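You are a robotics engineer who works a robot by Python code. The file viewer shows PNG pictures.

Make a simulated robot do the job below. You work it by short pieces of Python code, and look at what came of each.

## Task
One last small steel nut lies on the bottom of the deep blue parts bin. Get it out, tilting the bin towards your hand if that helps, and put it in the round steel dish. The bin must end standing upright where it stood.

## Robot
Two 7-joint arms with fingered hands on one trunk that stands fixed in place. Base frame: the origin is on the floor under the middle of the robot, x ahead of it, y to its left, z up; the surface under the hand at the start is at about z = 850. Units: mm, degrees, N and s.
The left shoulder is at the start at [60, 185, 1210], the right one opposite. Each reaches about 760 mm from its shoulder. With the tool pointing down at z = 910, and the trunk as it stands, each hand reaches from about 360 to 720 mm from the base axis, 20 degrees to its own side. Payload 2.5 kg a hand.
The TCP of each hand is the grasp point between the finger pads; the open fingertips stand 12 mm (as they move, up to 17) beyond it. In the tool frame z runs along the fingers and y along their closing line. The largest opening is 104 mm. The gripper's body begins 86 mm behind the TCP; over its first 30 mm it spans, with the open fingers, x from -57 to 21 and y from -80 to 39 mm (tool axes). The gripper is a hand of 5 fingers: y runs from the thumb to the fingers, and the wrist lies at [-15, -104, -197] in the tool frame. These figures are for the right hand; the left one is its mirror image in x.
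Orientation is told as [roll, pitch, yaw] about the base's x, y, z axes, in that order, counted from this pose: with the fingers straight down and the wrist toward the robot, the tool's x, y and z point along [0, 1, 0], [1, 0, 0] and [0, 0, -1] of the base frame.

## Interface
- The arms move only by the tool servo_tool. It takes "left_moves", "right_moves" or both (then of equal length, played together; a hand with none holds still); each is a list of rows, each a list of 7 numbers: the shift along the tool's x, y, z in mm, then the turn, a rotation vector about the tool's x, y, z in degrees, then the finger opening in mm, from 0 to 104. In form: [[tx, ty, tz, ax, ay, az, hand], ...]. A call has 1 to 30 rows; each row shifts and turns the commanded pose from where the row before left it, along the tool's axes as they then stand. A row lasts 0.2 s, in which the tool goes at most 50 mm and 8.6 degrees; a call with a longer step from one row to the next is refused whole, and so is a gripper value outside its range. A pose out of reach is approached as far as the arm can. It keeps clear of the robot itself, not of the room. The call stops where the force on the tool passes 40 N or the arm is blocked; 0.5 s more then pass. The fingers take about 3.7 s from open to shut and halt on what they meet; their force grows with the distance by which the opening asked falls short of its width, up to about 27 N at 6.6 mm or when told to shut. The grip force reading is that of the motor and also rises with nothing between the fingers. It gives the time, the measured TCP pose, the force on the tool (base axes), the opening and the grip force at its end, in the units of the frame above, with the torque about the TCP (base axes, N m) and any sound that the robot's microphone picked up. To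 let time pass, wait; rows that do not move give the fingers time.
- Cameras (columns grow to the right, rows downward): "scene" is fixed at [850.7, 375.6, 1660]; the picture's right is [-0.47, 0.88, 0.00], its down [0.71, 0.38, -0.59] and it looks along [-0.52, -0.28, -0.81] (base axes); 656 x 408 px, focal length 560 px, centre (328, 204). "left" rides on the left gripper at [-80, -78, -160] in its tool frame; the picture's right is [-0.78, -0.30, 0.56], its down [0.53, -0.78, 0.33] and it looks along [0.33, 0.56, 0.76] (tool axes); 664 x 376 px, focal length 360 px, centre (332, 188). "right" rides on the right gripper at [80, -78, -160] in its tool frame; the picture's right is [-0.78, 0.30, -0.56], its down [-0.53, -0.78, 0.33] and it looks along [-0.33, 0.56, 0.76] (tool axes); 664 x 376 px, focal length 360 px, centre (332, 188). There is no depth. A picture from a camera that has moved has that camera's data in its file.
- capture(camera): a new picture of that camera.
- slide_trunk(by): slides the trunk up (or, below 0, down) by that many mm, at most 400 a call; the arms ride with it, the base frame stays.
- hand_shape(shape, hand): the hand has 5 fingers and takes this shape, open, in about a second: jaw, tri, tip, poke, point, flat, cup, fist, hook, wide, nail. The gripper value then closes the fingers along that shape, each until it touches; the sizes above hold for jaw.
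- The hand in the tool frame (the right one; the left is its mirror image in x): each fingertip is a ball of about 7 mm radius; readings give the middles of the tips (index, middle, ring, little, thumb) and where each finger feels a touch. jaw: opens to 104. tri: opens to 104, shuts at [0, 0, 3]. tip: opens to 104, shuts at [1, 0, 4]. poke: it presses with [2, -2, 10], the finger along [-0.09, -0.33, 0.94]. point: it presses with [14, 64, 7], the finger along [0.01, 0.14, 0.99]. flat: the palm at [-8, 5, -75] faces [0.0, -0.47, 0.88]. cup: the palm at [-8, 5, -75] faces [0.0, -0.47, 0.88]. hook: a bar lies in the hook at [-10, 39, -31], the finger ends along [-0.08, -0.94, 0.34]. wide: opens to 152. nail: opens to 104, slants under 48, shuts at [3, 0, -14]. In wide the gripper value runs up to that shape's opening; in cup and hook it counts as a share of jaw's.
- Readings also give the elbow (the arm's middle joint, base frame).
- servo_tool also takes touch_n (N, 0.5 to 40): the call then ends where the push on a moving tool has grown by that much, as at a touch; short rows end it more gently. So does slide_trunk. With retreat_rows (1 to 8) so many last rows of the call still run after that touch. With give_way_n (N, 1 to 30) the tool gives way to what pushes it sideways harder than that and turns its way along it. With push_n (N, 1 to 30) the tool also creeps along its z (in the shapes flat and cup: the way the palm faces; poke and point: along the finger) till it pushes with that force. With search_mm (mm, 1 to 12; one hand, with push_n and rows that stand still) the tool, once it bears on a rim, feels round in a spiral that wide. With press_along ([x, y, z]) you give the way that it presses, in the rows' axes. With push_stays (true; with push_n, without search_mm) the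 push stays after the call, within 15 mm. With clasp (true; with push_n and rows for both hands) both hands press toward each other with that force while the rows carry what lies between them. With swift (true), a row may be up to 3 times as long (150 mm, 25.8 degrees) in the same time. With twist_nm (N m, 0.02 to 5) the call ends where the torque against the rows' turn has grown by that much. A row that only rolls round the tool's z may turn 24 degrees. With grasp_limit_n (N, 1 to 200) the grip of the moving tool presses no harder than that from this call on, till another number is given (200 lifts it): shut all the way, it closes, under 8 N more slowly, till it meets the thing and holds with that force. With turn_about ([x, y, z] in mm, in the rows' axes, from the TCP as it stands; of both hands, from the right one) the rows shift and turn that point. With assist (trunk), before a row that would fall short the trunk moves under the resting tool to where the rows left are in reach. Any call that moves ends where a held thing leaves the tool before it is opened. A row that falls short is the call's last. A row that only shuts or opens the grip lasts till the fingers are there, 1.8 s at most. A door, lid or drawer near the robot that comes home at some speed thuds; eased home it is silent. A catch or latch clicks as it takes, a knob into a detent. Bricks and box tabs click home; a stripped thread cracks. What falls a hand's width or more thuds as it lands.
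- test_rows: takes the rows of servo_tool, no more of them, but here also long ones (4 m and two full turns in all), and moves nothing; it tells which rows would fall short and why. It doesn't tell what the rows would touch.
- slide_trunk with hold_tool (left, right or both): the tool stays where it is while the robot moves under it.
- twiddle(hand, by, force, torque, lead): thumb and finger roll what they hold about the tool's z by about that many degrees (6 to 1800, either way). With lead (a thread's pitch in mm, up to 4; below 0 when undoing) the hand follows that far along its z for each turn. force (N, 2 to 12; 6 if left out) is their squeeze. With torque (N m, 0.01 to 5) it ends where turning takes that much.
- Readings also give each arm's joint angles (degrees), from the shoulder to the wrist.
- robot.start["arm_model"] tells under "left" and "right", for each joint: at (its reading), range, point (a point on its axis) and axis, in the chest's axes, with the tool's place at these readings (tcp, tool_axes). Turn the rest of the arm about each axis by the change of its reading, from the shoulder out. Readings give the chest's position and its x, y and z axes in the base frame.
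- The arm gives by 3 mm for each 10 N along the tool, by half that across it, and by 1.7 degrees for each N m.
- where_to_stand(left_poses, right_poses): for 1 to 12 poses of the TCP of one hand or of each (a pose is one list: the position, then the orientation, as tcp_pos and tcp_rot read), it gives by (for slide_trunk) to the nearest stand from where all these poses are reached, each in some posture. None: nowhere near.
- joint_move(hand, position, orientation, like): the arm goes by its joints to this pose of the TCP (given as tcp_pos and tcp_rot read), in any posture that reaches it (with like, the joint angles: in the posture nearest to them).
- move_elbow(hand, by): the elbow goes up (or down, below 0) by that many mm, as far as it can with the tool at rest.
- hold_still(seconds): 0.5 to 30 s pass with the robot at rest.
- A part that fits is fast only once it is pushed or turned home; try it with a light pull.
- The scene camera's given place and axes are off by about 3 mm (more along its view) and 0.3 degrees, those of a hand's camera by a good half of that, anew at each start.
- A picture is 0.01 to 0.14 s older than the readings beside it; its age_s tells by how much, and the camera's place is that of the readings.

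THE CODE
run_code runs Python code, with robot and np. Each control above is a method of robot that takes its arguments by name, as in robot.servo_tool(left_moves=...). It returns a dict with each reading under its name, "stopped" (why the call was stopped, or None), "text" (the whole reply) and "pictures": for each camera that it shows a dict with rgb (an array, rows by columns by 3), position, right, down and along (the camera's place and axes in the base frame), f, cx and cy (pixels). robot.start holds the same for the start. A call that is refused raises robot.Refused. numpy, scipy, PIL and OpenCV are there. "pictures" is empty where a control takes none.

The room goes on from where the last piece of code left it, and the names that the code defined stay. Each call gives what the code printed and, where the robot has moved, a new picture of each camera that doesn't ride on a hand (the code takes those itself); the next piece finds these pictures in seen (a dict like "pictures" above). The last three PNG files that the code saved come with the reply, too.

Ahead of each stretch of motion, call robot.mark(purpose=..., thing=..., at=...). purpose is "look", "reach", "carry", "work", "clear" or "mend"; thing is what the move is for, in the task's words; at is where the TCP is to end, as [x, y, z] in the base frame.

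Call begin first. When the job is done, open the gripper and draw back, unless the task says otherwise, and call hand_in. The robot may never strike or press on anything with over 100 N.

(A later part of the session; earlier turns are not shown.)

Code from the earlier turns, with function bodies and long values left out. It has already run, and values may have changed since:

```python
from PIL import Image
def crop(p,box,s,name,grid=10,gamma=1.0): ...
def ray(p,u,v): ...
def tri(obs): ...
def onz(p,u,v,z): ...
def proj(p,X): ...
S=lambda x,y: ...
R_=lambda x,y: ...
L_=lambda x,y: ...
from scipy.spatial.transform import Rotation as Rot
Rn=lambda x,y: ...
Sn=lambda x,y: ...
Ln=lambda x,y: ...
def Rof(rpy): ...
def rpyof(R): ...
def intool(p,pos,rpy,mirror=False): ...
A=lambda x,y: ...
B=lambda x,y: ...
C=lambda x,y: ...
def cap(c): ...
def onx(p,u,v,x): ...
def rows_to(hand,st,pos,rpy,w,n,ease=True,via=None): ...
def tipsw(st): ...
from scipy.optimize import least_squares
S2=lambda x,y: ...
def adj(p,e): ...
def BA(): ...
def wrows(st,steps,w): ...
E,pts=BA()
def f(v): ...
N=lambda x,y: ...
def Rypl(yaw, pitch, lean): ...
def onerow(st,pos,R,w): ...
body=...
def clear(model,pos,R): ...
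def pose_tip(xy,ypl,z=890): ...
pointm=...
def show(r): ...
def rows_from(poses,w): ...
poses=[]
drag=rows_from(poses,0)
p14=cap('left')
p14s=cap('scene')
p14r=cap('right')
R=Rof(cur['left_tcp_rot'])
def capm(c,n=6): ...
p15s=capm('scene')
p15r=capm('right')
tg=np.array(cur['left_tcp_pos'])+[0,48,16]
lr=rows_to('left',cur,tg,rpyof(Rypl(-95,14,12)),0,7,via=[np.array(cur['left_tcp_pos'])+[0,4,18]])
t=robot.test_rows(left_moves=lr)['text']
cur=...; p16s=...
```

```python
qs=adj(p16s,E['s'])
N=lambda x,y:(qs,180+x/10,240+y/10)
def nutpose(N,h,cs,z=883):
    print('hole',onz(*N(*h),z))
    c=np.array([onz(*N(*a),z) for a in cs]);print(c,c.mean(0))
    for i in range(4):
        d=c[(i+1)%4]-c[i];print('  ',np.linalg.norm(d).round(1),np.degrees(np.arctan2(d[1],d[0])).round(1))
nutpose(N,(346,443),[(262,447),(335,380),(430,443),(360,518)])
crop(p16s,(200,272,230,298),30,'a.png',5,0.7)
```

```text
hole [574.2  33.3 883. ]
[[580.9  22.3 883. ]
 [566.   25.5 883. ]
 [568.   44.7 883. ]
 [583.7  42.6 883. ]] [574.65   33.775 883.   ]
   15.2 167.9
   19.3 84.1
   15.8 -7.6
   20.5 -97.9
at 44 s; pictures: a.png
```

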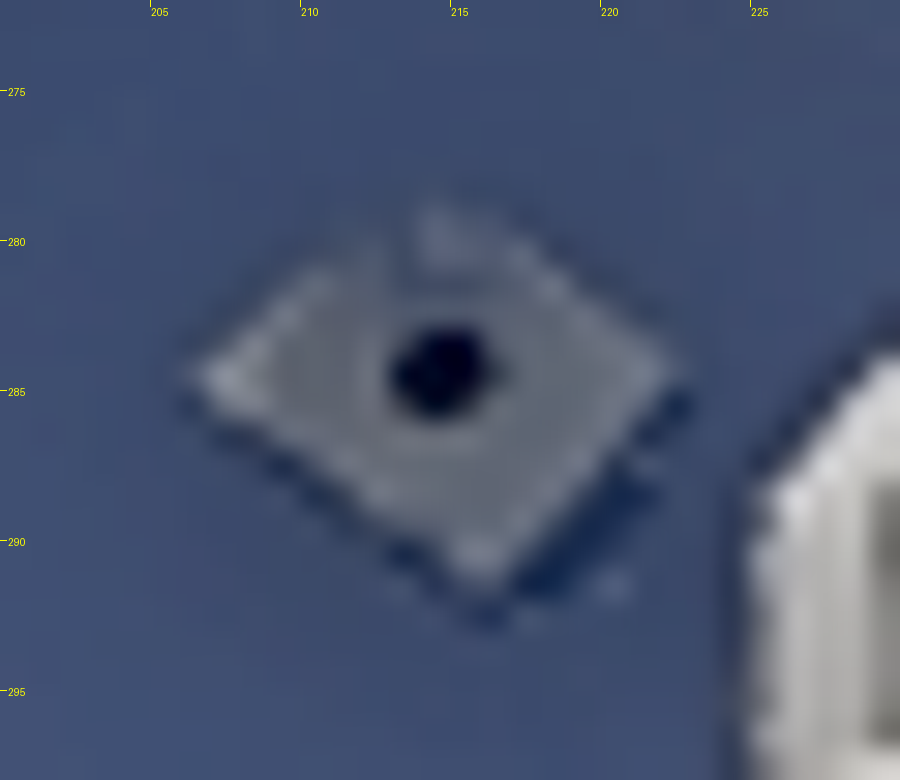

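```python
tipc=np.array(cur['left_fingertips'][0])
a0=np.array([-93,10,10.])
pos,R=pose_tip((573,31.5),a0,898);print(clear(pointm,pos,R),np.linalg.norm(pos+R@[15,-104,-197]-[60,185,1103]))
robot.mark(purpose='mend',thing='small steel nut',at=list(map(float,pos-[0,0,7])))
lr=rows_to('left',cur,pos,rpyof(R),0,8)
t=robot.test_rows(left_moves=lr)['text'];print(t)
if t.startswith('every row'):
    cur=robot.servo_tool(left_moves=lr);show(cur)
    e=np.array([573,31.5])-tipsw(cur)[0][:2]
    cur=robot.servo_tool(left_moves=wrows(cur,[[e[0]*.8,e[1]*.8,-2.5]]+[[0,0,-1.2]]*7,0),touch_n=3);show(cur)
```

```text
{'near': 7.9, 'far': 48.7, 'end': 41.1, 'ledge': 45.4, 'front': 91.0} 510.4303544246322
every row is in reach
left fingertips at the last pose, as now bent (base frame): [[573.0, 30.0, 897.0], [588.0, 87.0, 969.0], [602.0, 89.0, 977.0], [613.0, 87.0, 983.0], [565.0, 58.0, 928.0]]
time 45.9
stopped None
left_tcp_pos [589.1, 89.2, 910.7]
left_tcp_rot [10.3, 10.3, -91.4]
left_wrist_force [-0.1, -0.8, 0.2]
left_width 0.0
left_finger_force 0.0
left_fingertips [[-13.9, 62.3, 0.3], [10.1, -7.5, -57.1], [25.3, -10.0, -62.1], [36.4, -10.2, -65.7], [-17.5, 30.2, -27.0]]
left_joint angles [79.0, 11.7, -47.4, 40.4, 73.8, -88.5, -73.8]
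chest position [0.8, -1.0, 1103.4]
idx [574.   28.8 896.8] thumb [566.2  55.8 928.4]
time 47.9
stopped stopped in row 8 (left hand): the force on the tool changed by as much as was asked; the commanded pose now lies on the row's line, as far along as the tool got
left_tcp_pos [587.7, 92.2, 903.6]
left_tcp_rot [10.3, 10.2, -91.4]
left_wrist_force [0.9, 0.1, -0.1]
left_width 96.2
left_finger_force 0.0
left_fingertips [[-14.4, 62.6, -1.1], [10.1, -7.5, -57.1], [25.3, -10.0, -62.1], [36.4, -10.2, -65.7], [-17.5, 30.2, -27.0]]
left_joint angles [77.8, 12.5, -47.3, 41.7, 73.7, -88.2, -73.9]
chest position [0.7, -1.0, 1103.4]
idx [571.8  31.2 891. ] thumb [564.8  58.9 921.3]
at 48 s; pictures: scene
```

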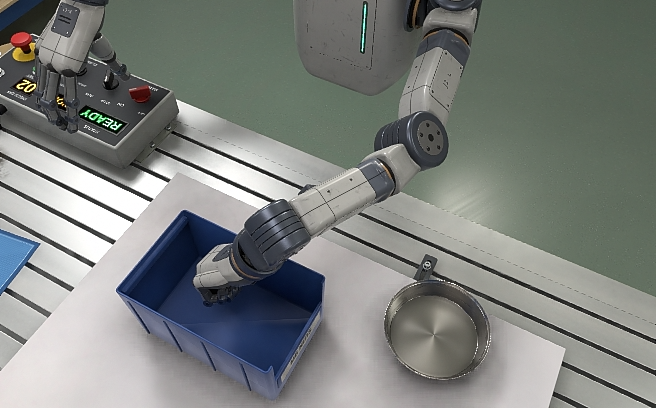

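```python
tipc=np.array(cur['left_fingertips'][0]);t0=tipsw(cur)[0]
n=23;poses=[]
a0=np.array([-93.2,10.2,10.2]);a1=np.array([-94,10,19.])
for i in range(n+1):
    s=i/n
    poses.append(pose_tip((t0[0]+(620-t0[0])*s,t0[1]+(60-t0[1])*s),a0+(a1-a0)*s,t0[2]))
pos,R=poses[-1];print(clear(pointm,pos,R),np.linalg.norm(pos+R@[15,-104,-197]-[60,185,1103]))
drag=[[0,0,0,0,0,0,0]]*5+rows_from(poses,0)+[[0,0,0,0,0,0,0]]*2
t=robot.test_rows(left_moves=drag)['text'];print(t)
if t.startswith('every row'):
    robot.mark(purpose='mend',thing='small steel nut',at=list(map(float,pos)))
    cur=robot.servo_tool(left_moves=drag,push_n=4);show(cur)
    p17=capm('left',3);crop(p17,(240,80,420,260),5,'c.png',20,0.7)
    p17s=capm('scene',3);crop(p17s,(100,195,340,408),5,'b.png',20,0.7)
    p17r=capm('right',3);crop(p17r,(0,0,100,70),10,'a.png',10,0.6)
```

```text
{'near': 29.0, 'far': 10.8, 'end': 70.1, 'ledge': 76.0, 'front': 59.2} 524.8603347815279
every row is in reach
left fingertips at the last pose, as now bent (base frame): [[620.0, 61.0, 891.0], [625.0, 120.0, 962.0], [638.0, 121.0, 972.0], [648.0, 120.0, 980.0], [608.0, 90.0, 919.0]]
time 54.4
stopped None
left_tcp_pos [637.3, 122.0, 895.9]
left_tcp_rot [19.0, 9.0, -91.0]
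left_wrist_force [-1.9, 0.8, 5.5]
left_mean force [-0.75, -0.29, 2.84]
left_width 96.2
left_finger_force 0.0
left_fingertips [[-13.7, 60.9, 0.5], [10.1, -7.5, -57.1], [25.3, -10.0, -62.1], [36.4, -10.2, -65.7], [-17.5, 30.2, -27.0]]
left_touch [[-18.2, 66.0, 5.7], None, None, None, None]
left_joint angles [83.0, 8.0, -44.9, 19.7, 73.3, -78.6, -93.8]
chest position [0.3, -1.0, 1103.5]
idx [623.5  62.9 881.5] thumb [611.4  89.5 910.8]
at 54 s; pictures: scene, c.png, b.png, a.png
```

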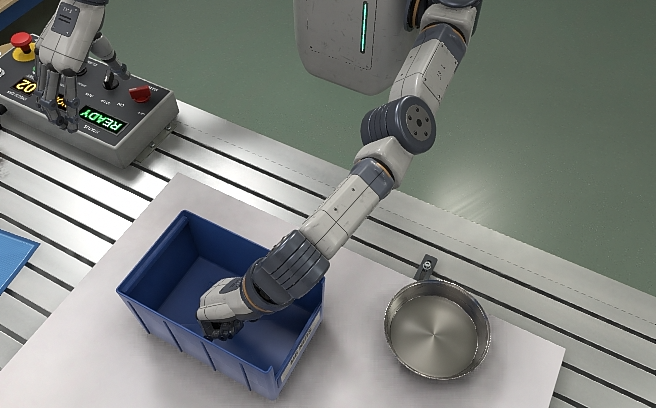

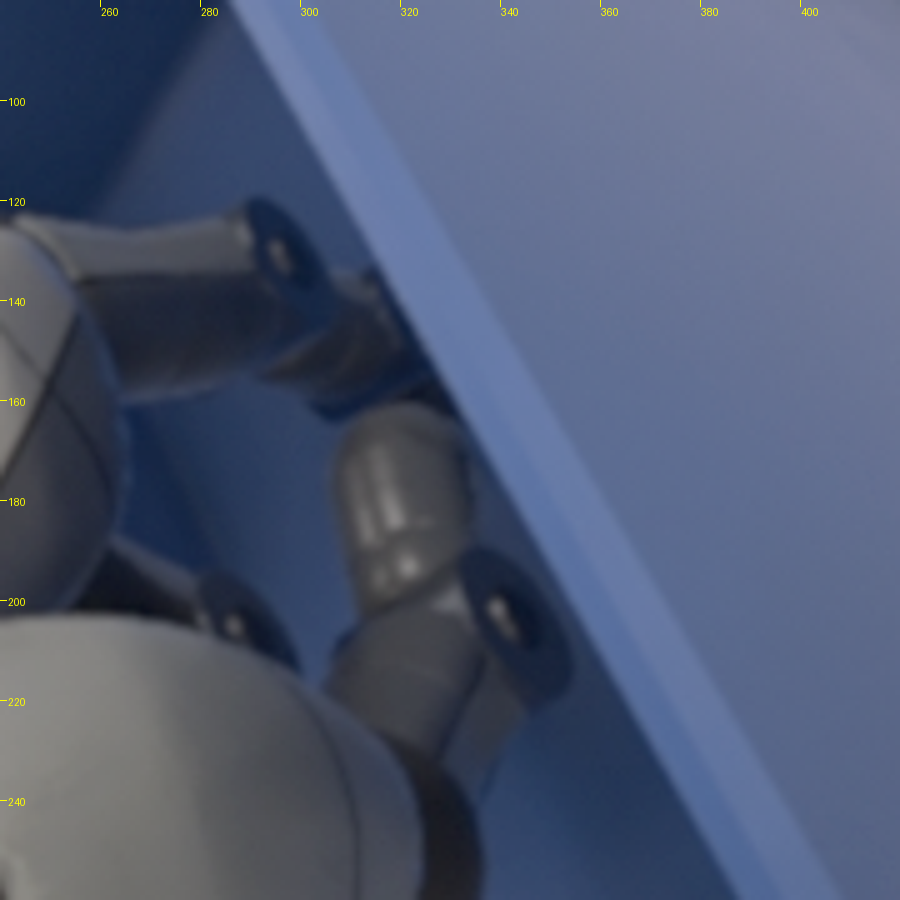

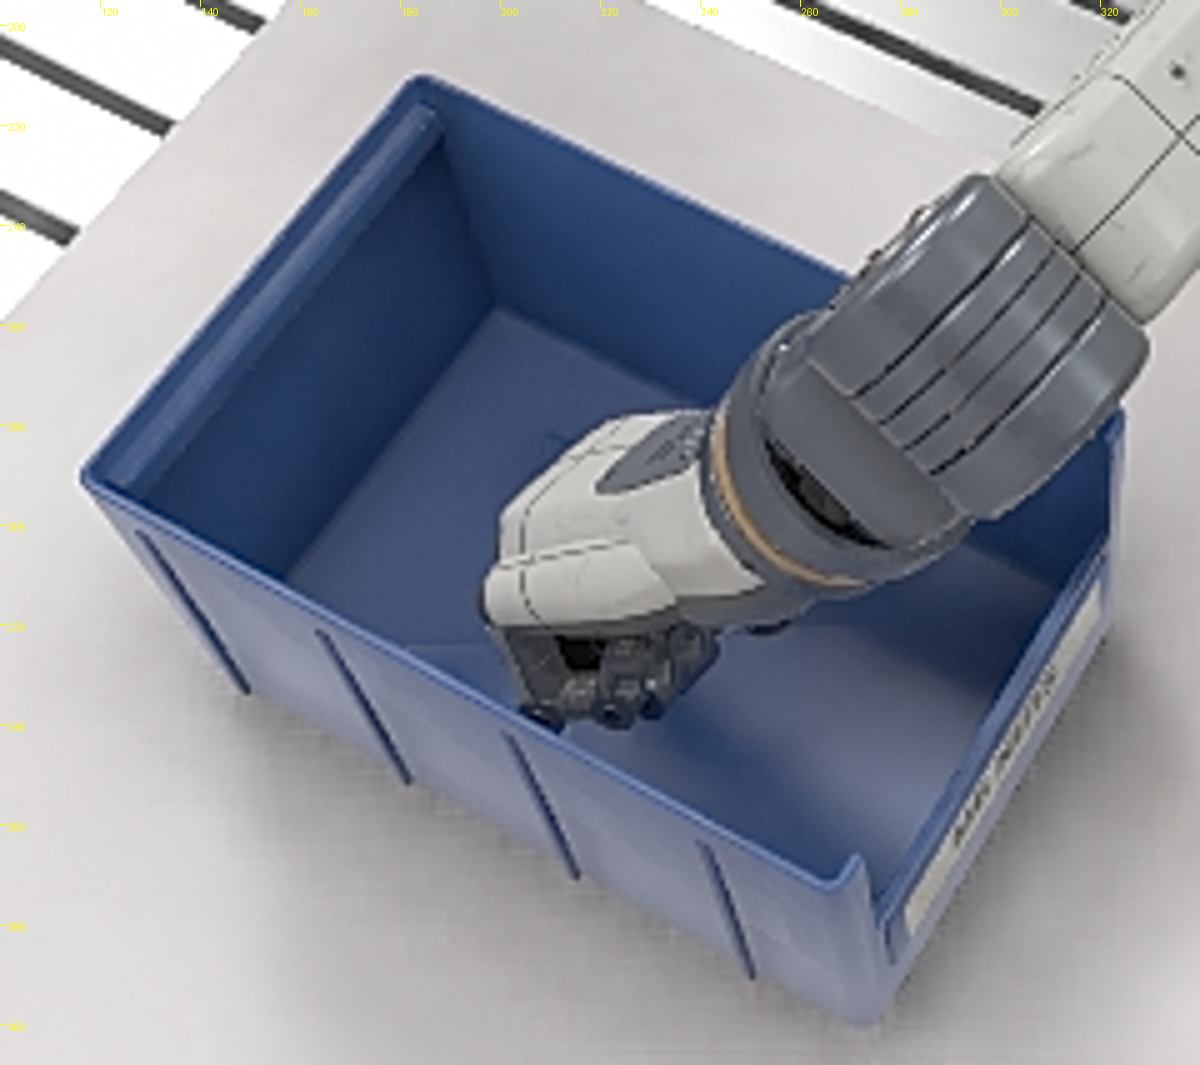

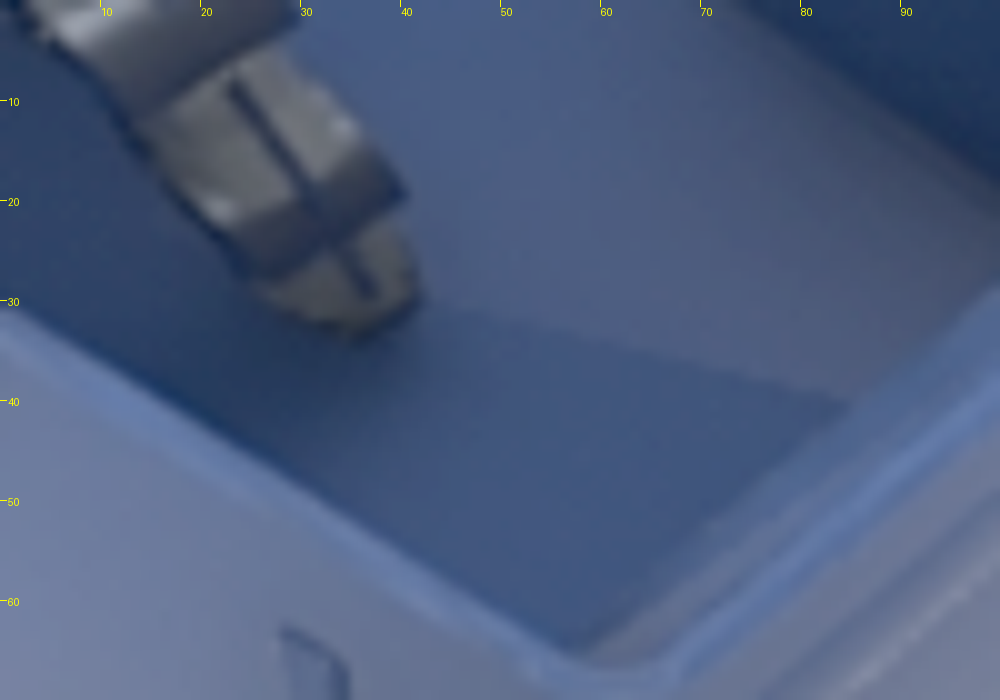

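```python
tg=np.array([625,150,915.])
robot.mark(purpose='look',thing='small steel nut',at=list(map(float,tg)))
Rg=Rypl(-92,10,17)
lr=rows_to('left',cur,tg,rpyof(Rg),0,6,via=[np.array(cur['left_tcp_pos'])+[-2,3,18]])
print(clear(pointm,tg,Rg))
t=robot.test_rows(left_moves=lr)['text'];print(t)
if t.startswith('every row'):
    cur=robot.servo_tool(left_moves=lr);show(cur)
    p18s=capm('scene');crop(p18s,(195,268,235,303),24,'b.png',5,0.6)
```

```text
{'near': 34.1, 'far': 17.7, 'end': 98.6, 'ledge': 98.3, 'front': 39.3}
every row is in reach
left fingertips at the last pose, as now bent (base frame): [[613.0, 91.0, 899.0], [618.0, 147.0, 972.0], [631.0, 149.0, 981.0], [641.0, 147.0, 989.0], [601.0, 117.0, 929.0]]
time 56.0
stopped None
left_tcp_pos [625.9, 150.8, 914.5]
left_tcp_rot [17.7, 10.2, -88.7]
left_wrist_force [-0.8, 0.2, 0.0]
left_width 96.2
left_finger_force 0.1
left_fingertips [[-13.6, 62.4, 0.3], [10.1, -7.5, -57.1], [25.3, -10.0, -62.1], [36.4, -10.2, -65.7], [-17.5, 30.2, -27.0]]
left_joint angles [80.9, 15.0, -44.7, 32.3, 72.4, -83.6, -86.0]
chest position [0.8, -1.0, 1103.4]
idx [614.4  89.9 899.1] thumb [601.8 116.9 929.2]
at 56 s; pictures: scene, b.png
```

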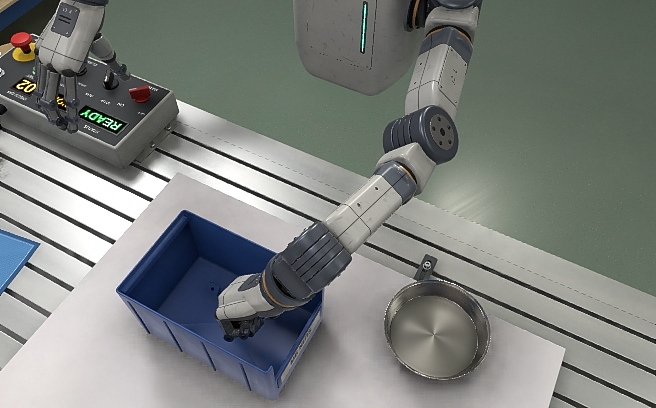

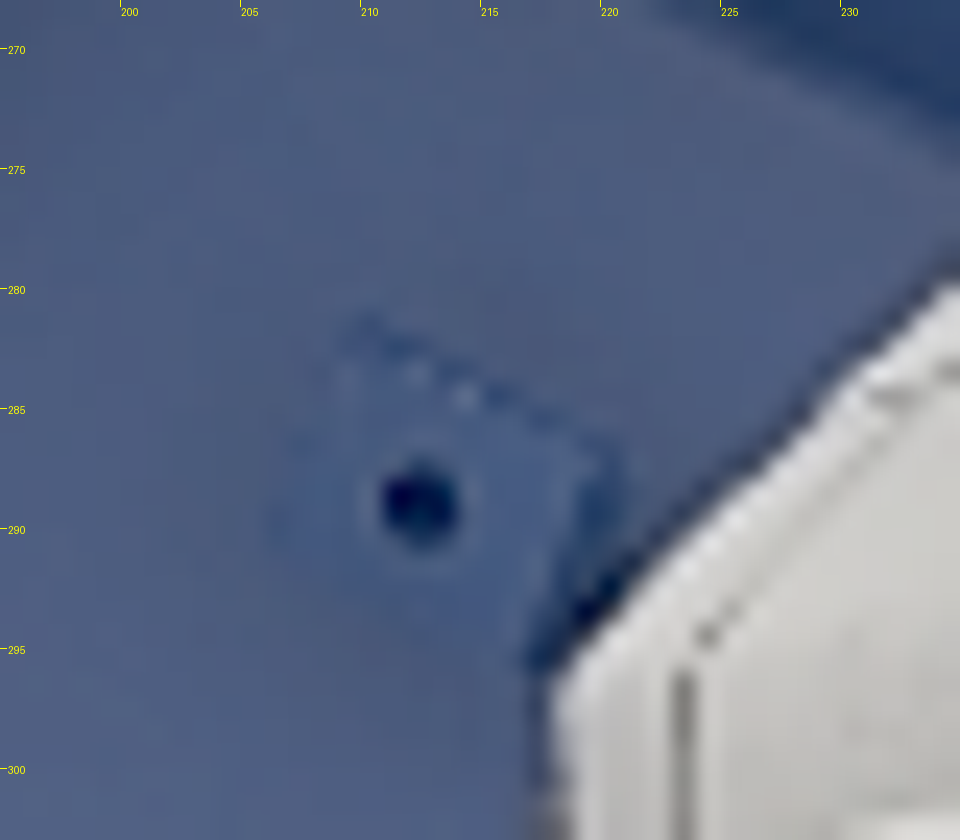

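```python
p18s=capm('scene',16)
qs=adj(p18s,E['s'])
a=p18s['rgb'][274:302,200:228].astype(float).mean(2)
lo,hi=np.percentile(a[:,:16],[8,99.5]);Image.fromarray(np.clip((a-lo+4)/(hi-lo+6)*255,0,255).astype(np.uint8)).resize((840,840),Image.BICUBIC).save('a.png')
px=np.array([(355,318),(608,445),(528,672),(272,538),(421,503)])/24+[195,268]
def model(v):
    R=Rot.from_euler('yz',[v[2],v[3]],degrees=True).as_matrix()
    zc=875.6+7*np.cos(np.radians(v[2]))+4*abs(np.sin(np.radians(v[2])))
    return np.array([[-8,-10,0],[-8,10,0],[8,10,0],[8,-10,0],[0,0,0]])@R.T+[v[0],v[1],zc]
for t0_ in (0,30,50):
    s=least_squares(lambda v:(np.array([proj(qs,X) for X in model(v)])-px).ravel(),[580,35,t0_,0]);print(s.x.round(1),s.cost);print(model(s.x).round(1))
```

```text
[ 5.815e+02  3.580e+01  4.200e+01 -1.000e-01] 0.3671539437709175
[[575.5  25.9 888.8]
 [575.5  45.9 888.8]
 [587.4  45.8 878.1]
 [587.4  25.8 878.1]
 [581.5  35.8 883.5]]
[ 5.815e+02  3.580e+01  4.200e+01 -1.000e-01] 0.36715394377699095
[[575.5  25.9 888.8]
 [575.5  45.9 888.8]
 [587.4  45.8 878.1]
 [587.4  25.8 878.1]
 [581.5  35.8 883.5]]
[ 5.815e+02  3.580e+01  4.200e+01 -1.000e-01] 0.3671539437725126
[[575.5  25.9 888.8]
 [575.5  45.9 888.8]
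 [587.4  45.8 878.1]
 [587.4  25.8 878.1]
 [581.5  35.8 883.5]]
at 56 s; pictures: a.png
```

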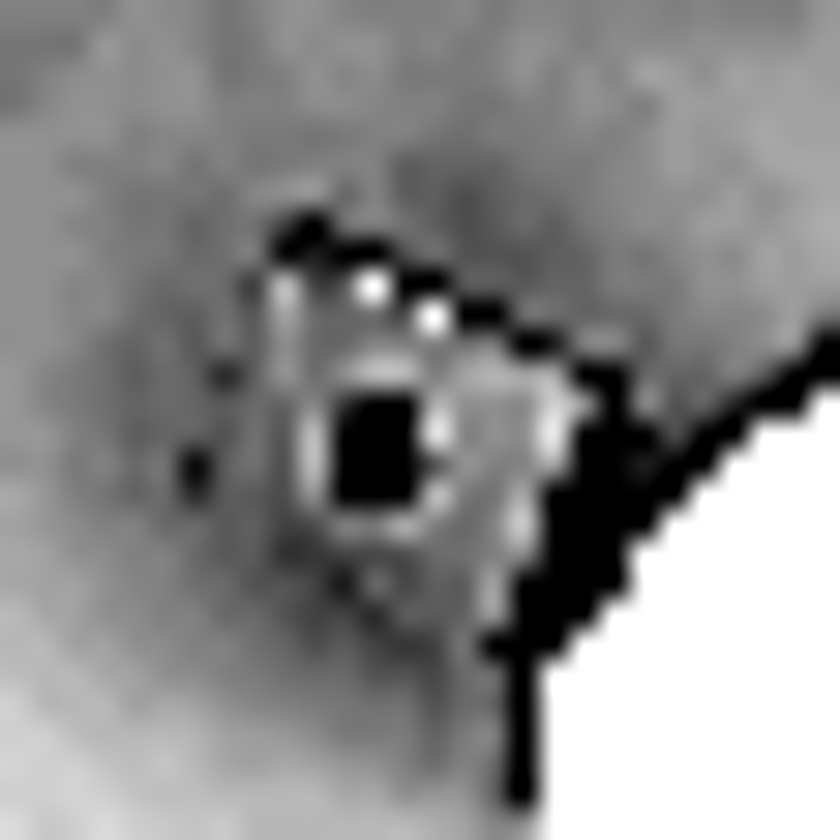

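```python
robot.mark(purpose='mend',thing='small steel nut',at=[580,36,880])
tg=np.array([600,90,912.]);Rg=Rypl(-90,0,10)
print(clear(pointm,tg,Rg))
lr=rows_to('left',cur,tg,rpyof(Rg),0,6)
cur=robot.servo_tool(left_moves=lr);show(cur)
cur=robot.hand_shape(shape='nail',hand='left');show(cur)
tg=np.array([590,65,905.]);Rg=Rypl(-90,0,8)
print(clear(body,tg,Rg))
cur=robot.servo_tool(left_moves=rows_to('left',cur,tg,rpyof(Rg),30,14));show(cur)
p19=capm('left',3);crop(p19,(180,80,440,376),3,'c.png',20,0.7)
p19s=capm('scene',6);crop(p19s,(170,240,270,330),10,'b.png',10,0.6)
p19r=capm('right',3);crop(p19r,(0,0,100,70),10,'a.png',10,0.6);st19=cur
```

```text
{'near': 20.4, 'far': 36.0, 'end': 37.6, 'ledge': 44.4, 'front': 82.3}
time 57.6
stopped None
left_tcp_pos [598.9, 89.3, 910.5]
left_tcp_rot [9.9, 0.1, -89.9]
left_wrist_force [-0.3, 0.0, 0.7]
left_width 96.2
left_finger_force 0.1
left_fingertips [[-13.6, 62.4, 0.3], [10.1, -7.5, -57.1], [25.3, -10.0, -62.1], [36.4, -10.2, -65.7], [-17.5, 30.2, -27.0]]
left_joint angles [78.5, 11.4, -40.1, 32.5, 77.3, -86.6, -80.0]
chest position [0.7, -0.9, 1103.5]
idx [585.7  26.9 907.8] thumb [577.1  59.  934. ]
time 58.5
stopped None
left_tcp_pos [599.1, 89.7, 910.3]
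left_tcp_rot [9.9, 0.1, -89.9]
left_wrist_force [-0.1, 0.1, -0.3]
left_width 90.8
left_finger_force 0.0
left_fingertips [[0.4, 58.1, 1.8], [8.6, -4.3, -47.7], [25.0, -8.5, -57.2], [36.5, -9.1, -61.5], [-2.5, -53.8, 2.9]]
left_joint angles [78.5, 11.4, -40.1, 32.4, 77.3, -86.6, -80.1]
chest position [0.8, -1.0, 1103.5]
idx [599.9  31.6 908.5] thumb [597.  143.5 907.1]
{'near': 12.9, 'far': 42.4, 'end': 45.0, 'ledge': 39.1, 'front': 90.3}
time 62.7
stopped None
left_tcp_pos [591.5, 63.4, 905.6]
left_tcp_rot [8.0, -0.3, -90.1]
left_wrist_force [0.4, 0.3, -0.5]
left_width 30.1
left_finger_force 0.1
left_fingertips [[-2.6, 22.0, -14.4], [9.0, -4.8, -46.7], [25.0, -6.7, -55.4], [37.2, -8.0, -60.2], [-1.6, -21.4, -14.9]]
left_joint angles [77.2, 9.4, -40.3, 34.5, 76.9, -86.4, -76.2]
chest position [0.8, -1.0, 1103.4]
idx [586.9  41.5 919.6] thumb [587.9  84.9 920. ]
at 63 s; pictures: scene, c.png, b.png, a.png
```

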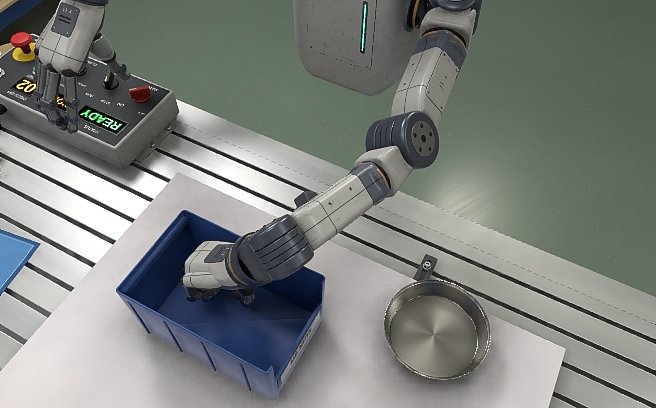

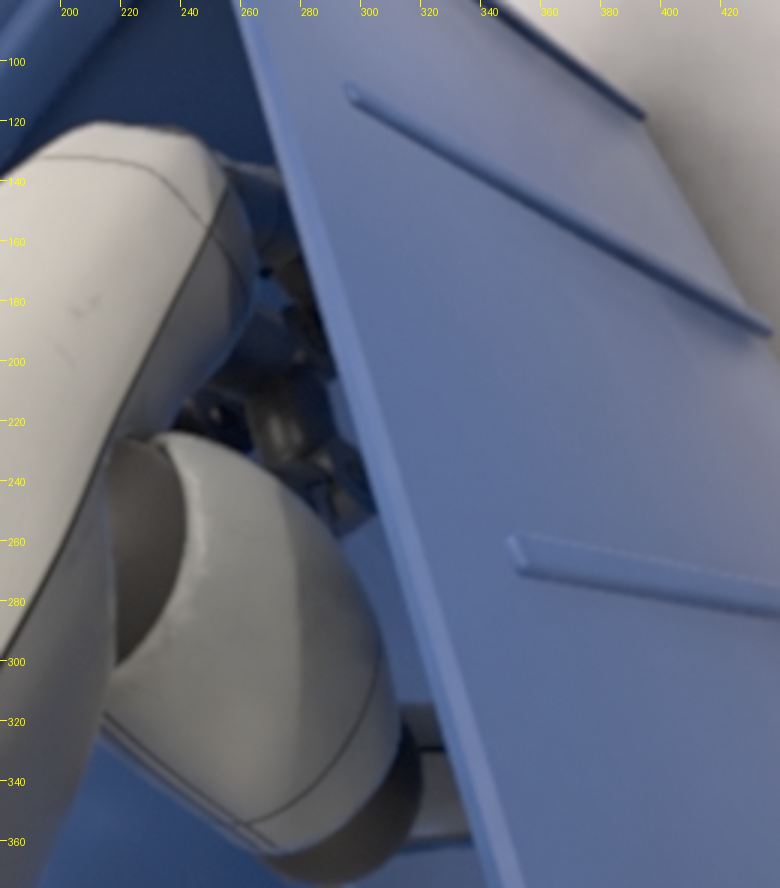

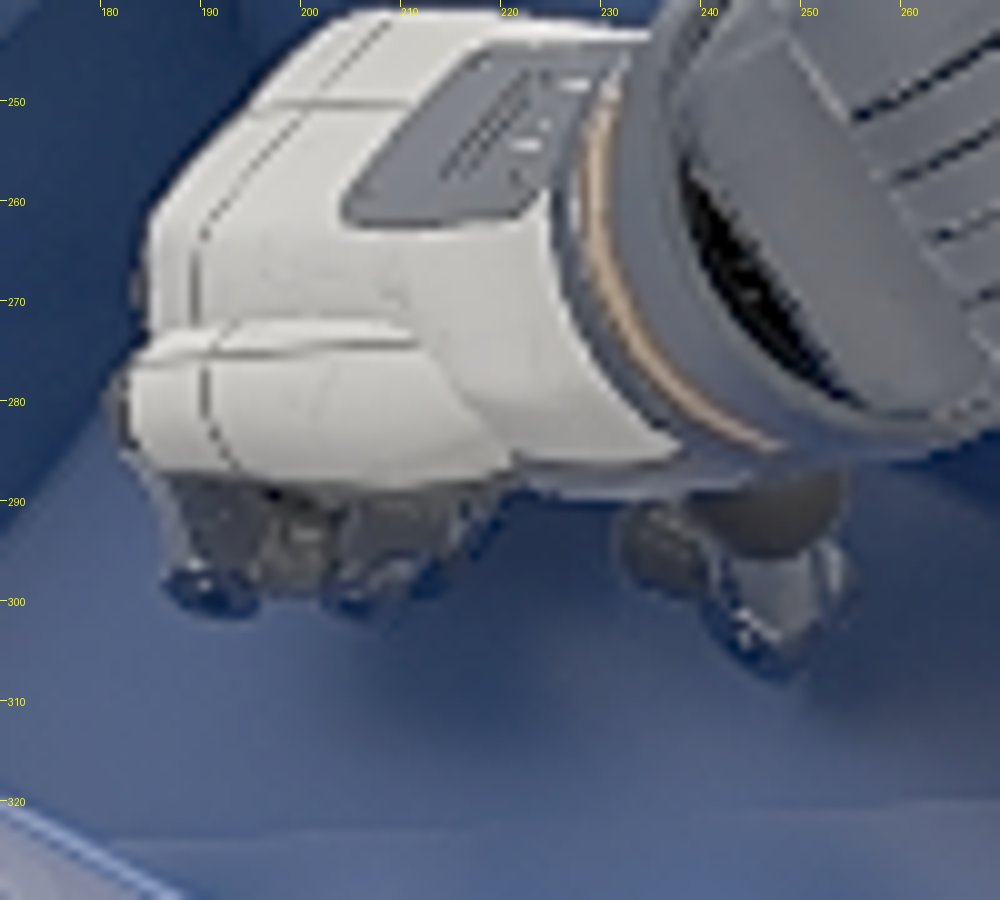

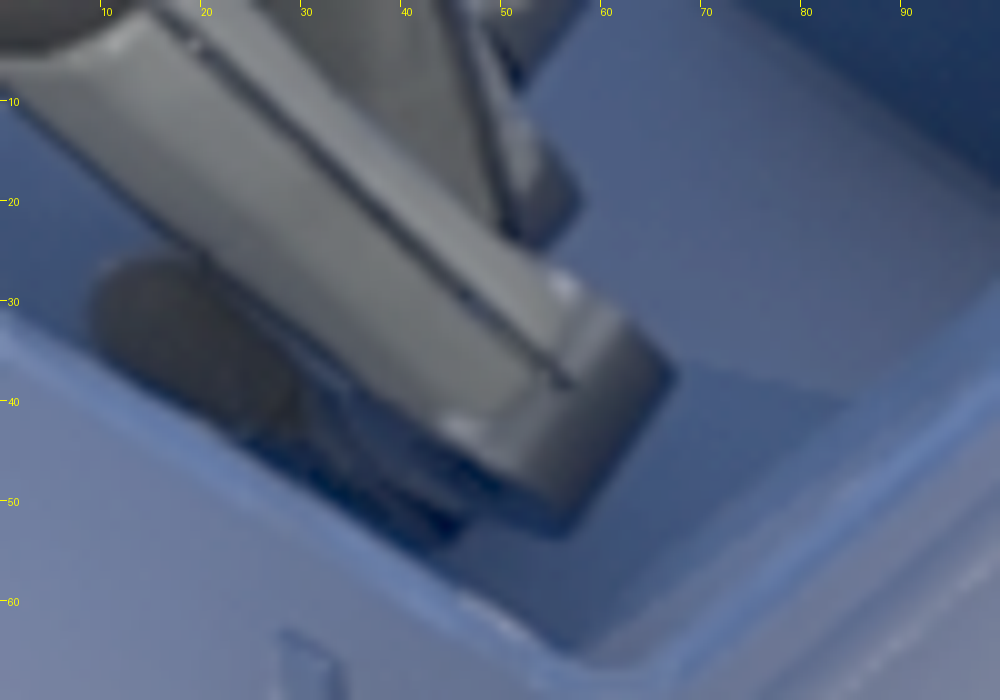

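```python
cr=intool(adj(p19r,E['r']),cur['left_tcp_pos'],cur['left_tcp_rot']);cs=intool(adj(p19s,E['s']),cur['left_tcp_pos'],cur['left_tcp_rot'])
print('tip proj',proj(cr,cur['left_fingertips'][0]),'MCP proj',proj(cr,[-12,29,-87]),'thumb',proj(cs,cur['left_fingertips'][4]))
o,d=ray(cr,55,41)
for s_ in np.arange(200,400,0.5):
    X=o+d*s_
    if abs(np.linalg.norm(X-[-12,29,-87])-45)<0.15:print('PIP',X.round(1))
print(onx(cr,55,41,-7),onx(cr,38,47,-4),'thumb IP',onx(cs,246,304,7))
nailm=body+[((-2.6,22,-14.4),7),((-4,40,-23),8.5),((-7,43,-45),10),((-1.6,-21.4,-14.9),8),((-1,-44,-26),10),((-2,-42,-56),12)]
pc=np.array([-2.1,0.3,-14.6])
for ypl in [(-90,0,3),(-90,0,4),(-90,0,5),(-86,0,2),(-84,0,0),(-85,0,3)]:
    R=Rypl(*ypl);pos=np.array([579,35.8,883.5])-R@pc;w=pos+R@[15,-104,-197]
    print(ypl,pos.round(1),clear(nailm,pos,R),np.linalg.norm(w-[60,185,1103]).round(),robot.test_rows(left_moves=[onerow(cur,pos,R,30)])['text'].split('\n')[0])
```

```text
tip proj [19.10265506 31.80367194] MCP proj [ -4.46086742 -17.77386888] thumb [234.4531654  294.95952197]
PIP [-22.7  72.6 -84.4]
PIP [ -9.7  59.9 -54.5]
PIP [ -9.5  59.8 -54.1]
[ -7.   57.4 -48.4] [ -4.   37.2 -12. ] thumb IP [  7.  -47.4 -23.4]
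(-90, 0, 3) [581.9  36.1 869. ] {'near': 12.8, 'far': 42.7, 'end': 4.1, 'ledge': 17.1, 'front': 88.6} 530.0 every row is in reach
(-90, 0, 4) [582.1  36.1 869.1] {'near': 11.4, 'far': 44.0, 'end': 4.1, 'ledge': 17.1, 'front': 88.7} 527.0 every row is in reach
(-90, 0, 5) [582.4  36.1 869.1] {'near': 10.0, 'far': 45.3, 'end': 4.1, 'ledge': 17.0, 'front': 88.7} 523.0 every row is in reach
(-86, 0, 2) [581.6  36.3 869. ] {'near': 12.3, 'far': 40.5, 'end': 3.8, 'ledge': 16.9, 'front': 87.9} 526.0 every row is in reach
(-84, 0, 0) [581.1  36.3 868.9] {'near': 14.2, 'far': 37.6, 'end': 3.8, 'ledge': 16.6, 'front': 86.9} 528.0 every row is in reach
(-85, 0, 3) [581.8  36.3 869. ] {'near': 10.4, 'far': 41.6, 'end': 3.7, 'ledge': 16.8, 'front': 88.1} 521.0 every row is in reach
at 63 s; pictures: scene
```

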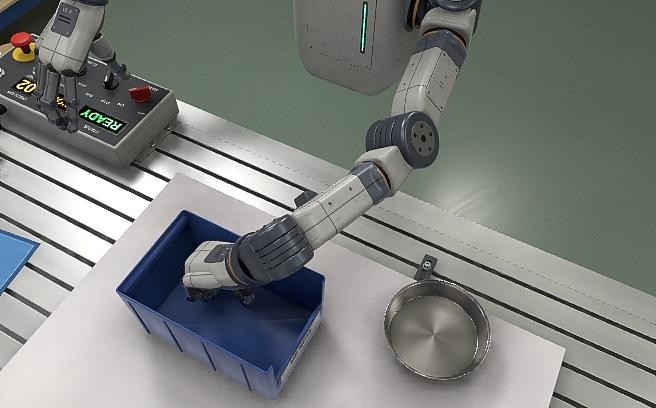

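```python
Rg=Rypl(-90,0,5);pos=np.array([578.8,48,900])-Rg@pc
robot.mark(purpose='mend',thing='small steel nut',at=[582,47,869])
cur=robot.servo_tool(left_moves=rows_to('left',cur,pos,rpyof(Rg),46,8),touch_n=2.5);show(cur)
p20s=capm('scene',3);crop(p20s,(100,195,340,408),5,'b.png',20,0.7)
p20r=capm('right',3);crop(p20r,(0,0,120,90),8,'a.png',10,0.6)
```

```text
time 64.8
stopped None
left_tcp_pos [580.0, 49.3, 887.6]
left_tcp_rot [4.6, 0.1, -89.9]
left_wrist_force [0.1, -0.2, -0.4]
left_width 44.6
left_finger_force 0.0
left_fingertips [[-0.9, 29.4, -13.8], [9.0, -4.8, -46.7], [25.0, -6.7, -55.4], [37.2, -8.0, -60.2], [-0.7, -30.5, -14.5]]
left_joint angles [76.3, 6.8, -40.8, 31.9, 76.5, -86.3, -75.2]
chest position [0.8, -1.0, 1103.4]
idx [578.   19.9 901.2] thumb [578.1  79.8 902.1]
at 65 s; pictures: scene, b.png, a.png
```

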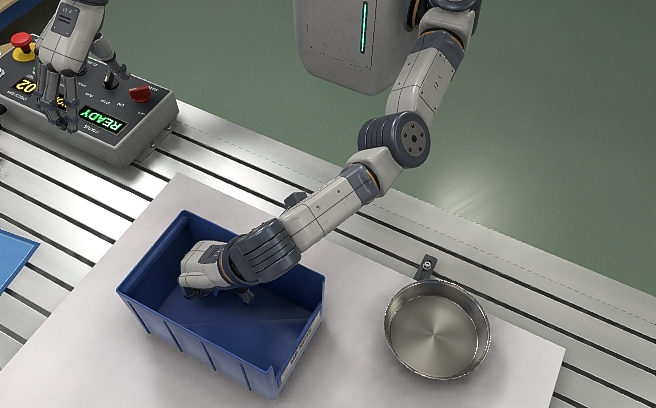

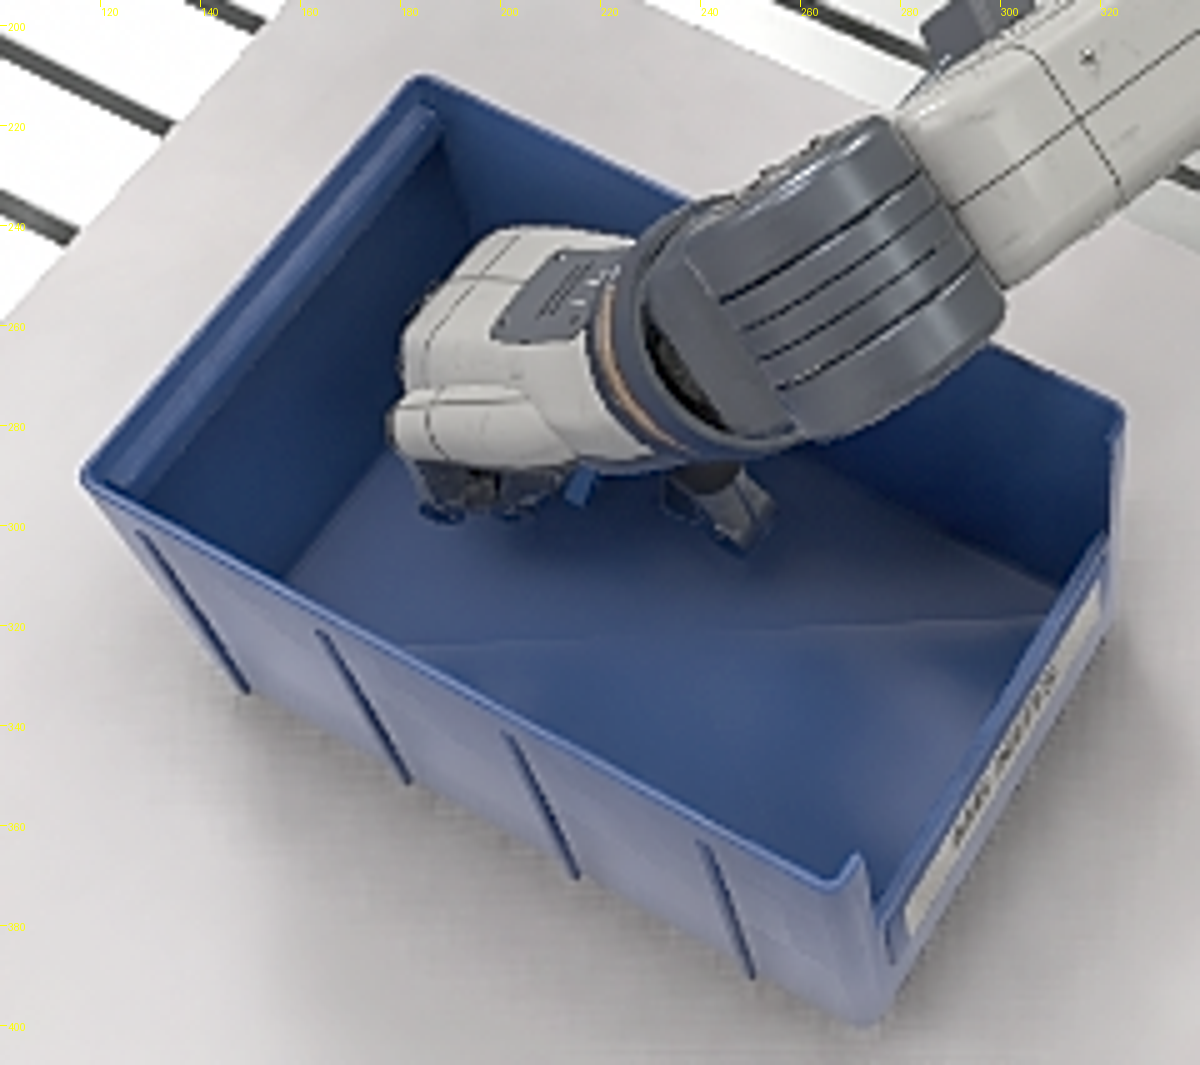

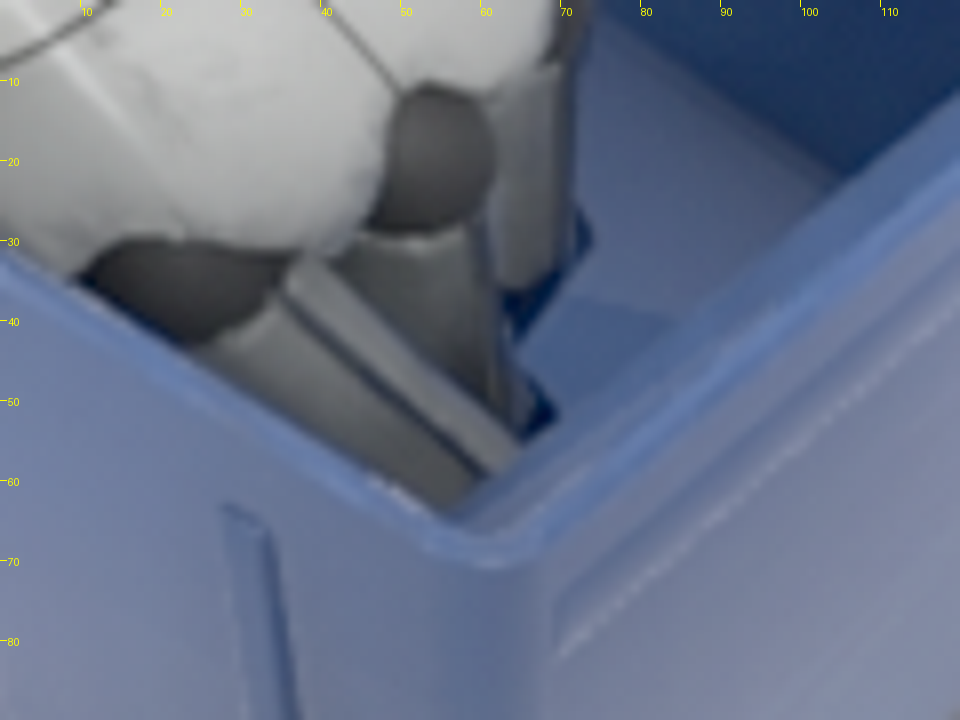

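```python
steps=[[0.3,-1.8,-2]]*2+[[0,0,-3]]*3+[[0,0,-1.2]]*9
cur=robot.servo_tool(left_moves=wrows(cur,steps,46),touch_n=2.5);show(cur)
def touchw(cur):
    R=Rof(cur['left_tcp_rot'])
    if cur.get('left_touch'):print([None if t is None else (cur['left_tcp_pos']+R@t).round(1) for t in cur['left_touch']])
touchw(cur)
p21s=capm('scene',8);crop(p21s,(100,195,340,408),5,'b.png',20,0.7);crop(p21s,(190,270,260,320),14,'a.png',10,0.5)
```

```text
time 67.7
stopped stopped in row 12 (left hand): the force on the tool changed by as much as was asked; the commanded pose now lies on the row's line, as far along as the tool got
left_tcp_pos [580.9, 46.2, 869.3]
left_tcp_rot [4.6, 0.0, -89.8]
left_wrist_force [0.3, 0.6, 1.7]
left_width 44.3
left_finger_force 0.0
left_fingertips [[-0.9, 29.4, -13.8], [9.0, -4.8, -46.7], [25.0, -6.7, -55.4], [37.2, -8.0, -60.2], [-0.7, -30.5, -14.5]]
left_touch [[-5.3, 27.5, -5.8], None, None, None, None]
left_joint angles [75.1, 5.7, -40.8, 29.6, 75.9, -84.3, -77.3]
chest position [0.6, -1.0, 1103.5]
idx [579.   16.8 883. ] thumb [578.9  76.7 883.7]
[array([575.2,  18.7, 874.7]), None, None, None, None]
at 68 s; pictures: scene, b.png, a.png
```

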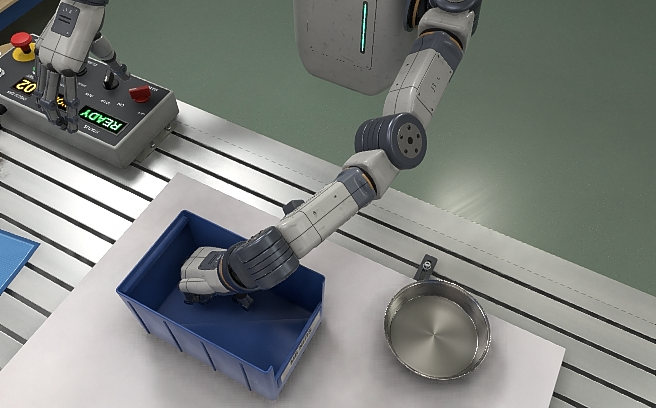

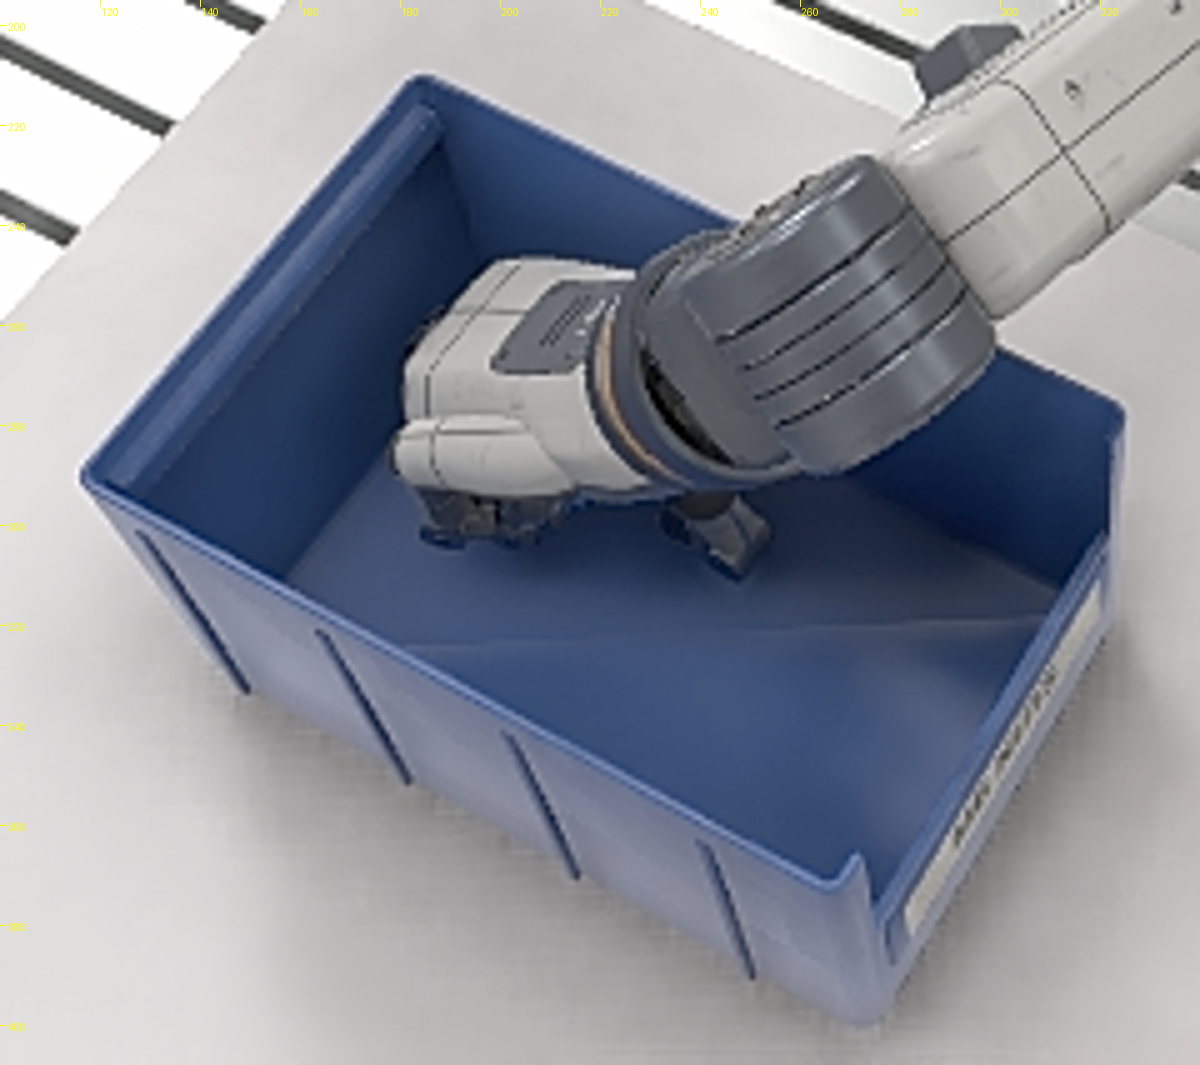

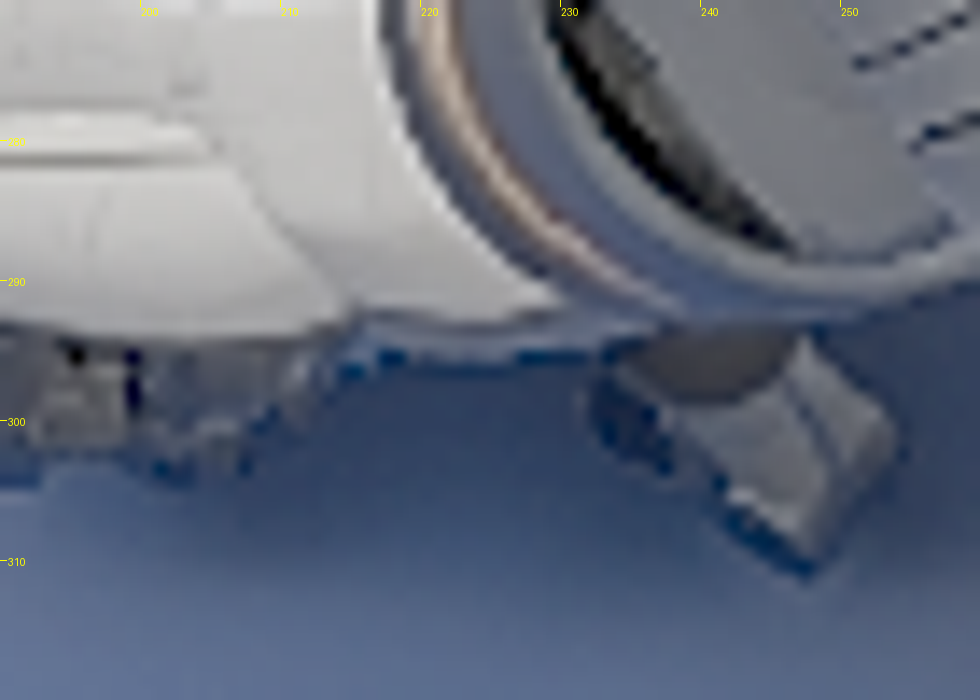

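```python
cur=robot.servo_tool(left_moves=[[0,0,0,0,0,0,0]]*6,grasp_limit_n=5,push_n=3);show(cur);touchw(cur)
p22s=capm('scene',8);crop(p22s,(190,270,260,320),14,'a.png',10,0.5)
```

```text
time 71.2
stopped None
left_tcp_pos [581.0, 47.2, 868.8]
left_tcp_rot [4.7, -0.1, -90.1]
left_wrist_force [1.4, 0.7, 4.3]
left_mean force [0.37, 0.56, 3.54]
left_width 15.4
left_finger_force 5.2
left_fingertips [[-4.8, 6.3, -12.5], [8.4, -1.6, -57.8], [25.1, -5.4, -64.2], [37.8, -5.4, -68.9], [-2.1, -24.6, -15.3]]
left_touch [[-2.9, 4.5, -8.1], None, None, None, [-0.5, -17.8, -13.2]]
left_joint angles [75.3, 5.6, -40.7, 28.8, 75.9, -84.2, -77.8]
chest position [0.5, -1.0, 1103.5]
idx [575.2  40.9 880.9] thumb [577.7  71.8 883.8]
[array([577.4,  42.7, 876.6]), None, None, None, array([579.5,  65. , 881.9])]
at 71 s; pictures: scene, a.png
```

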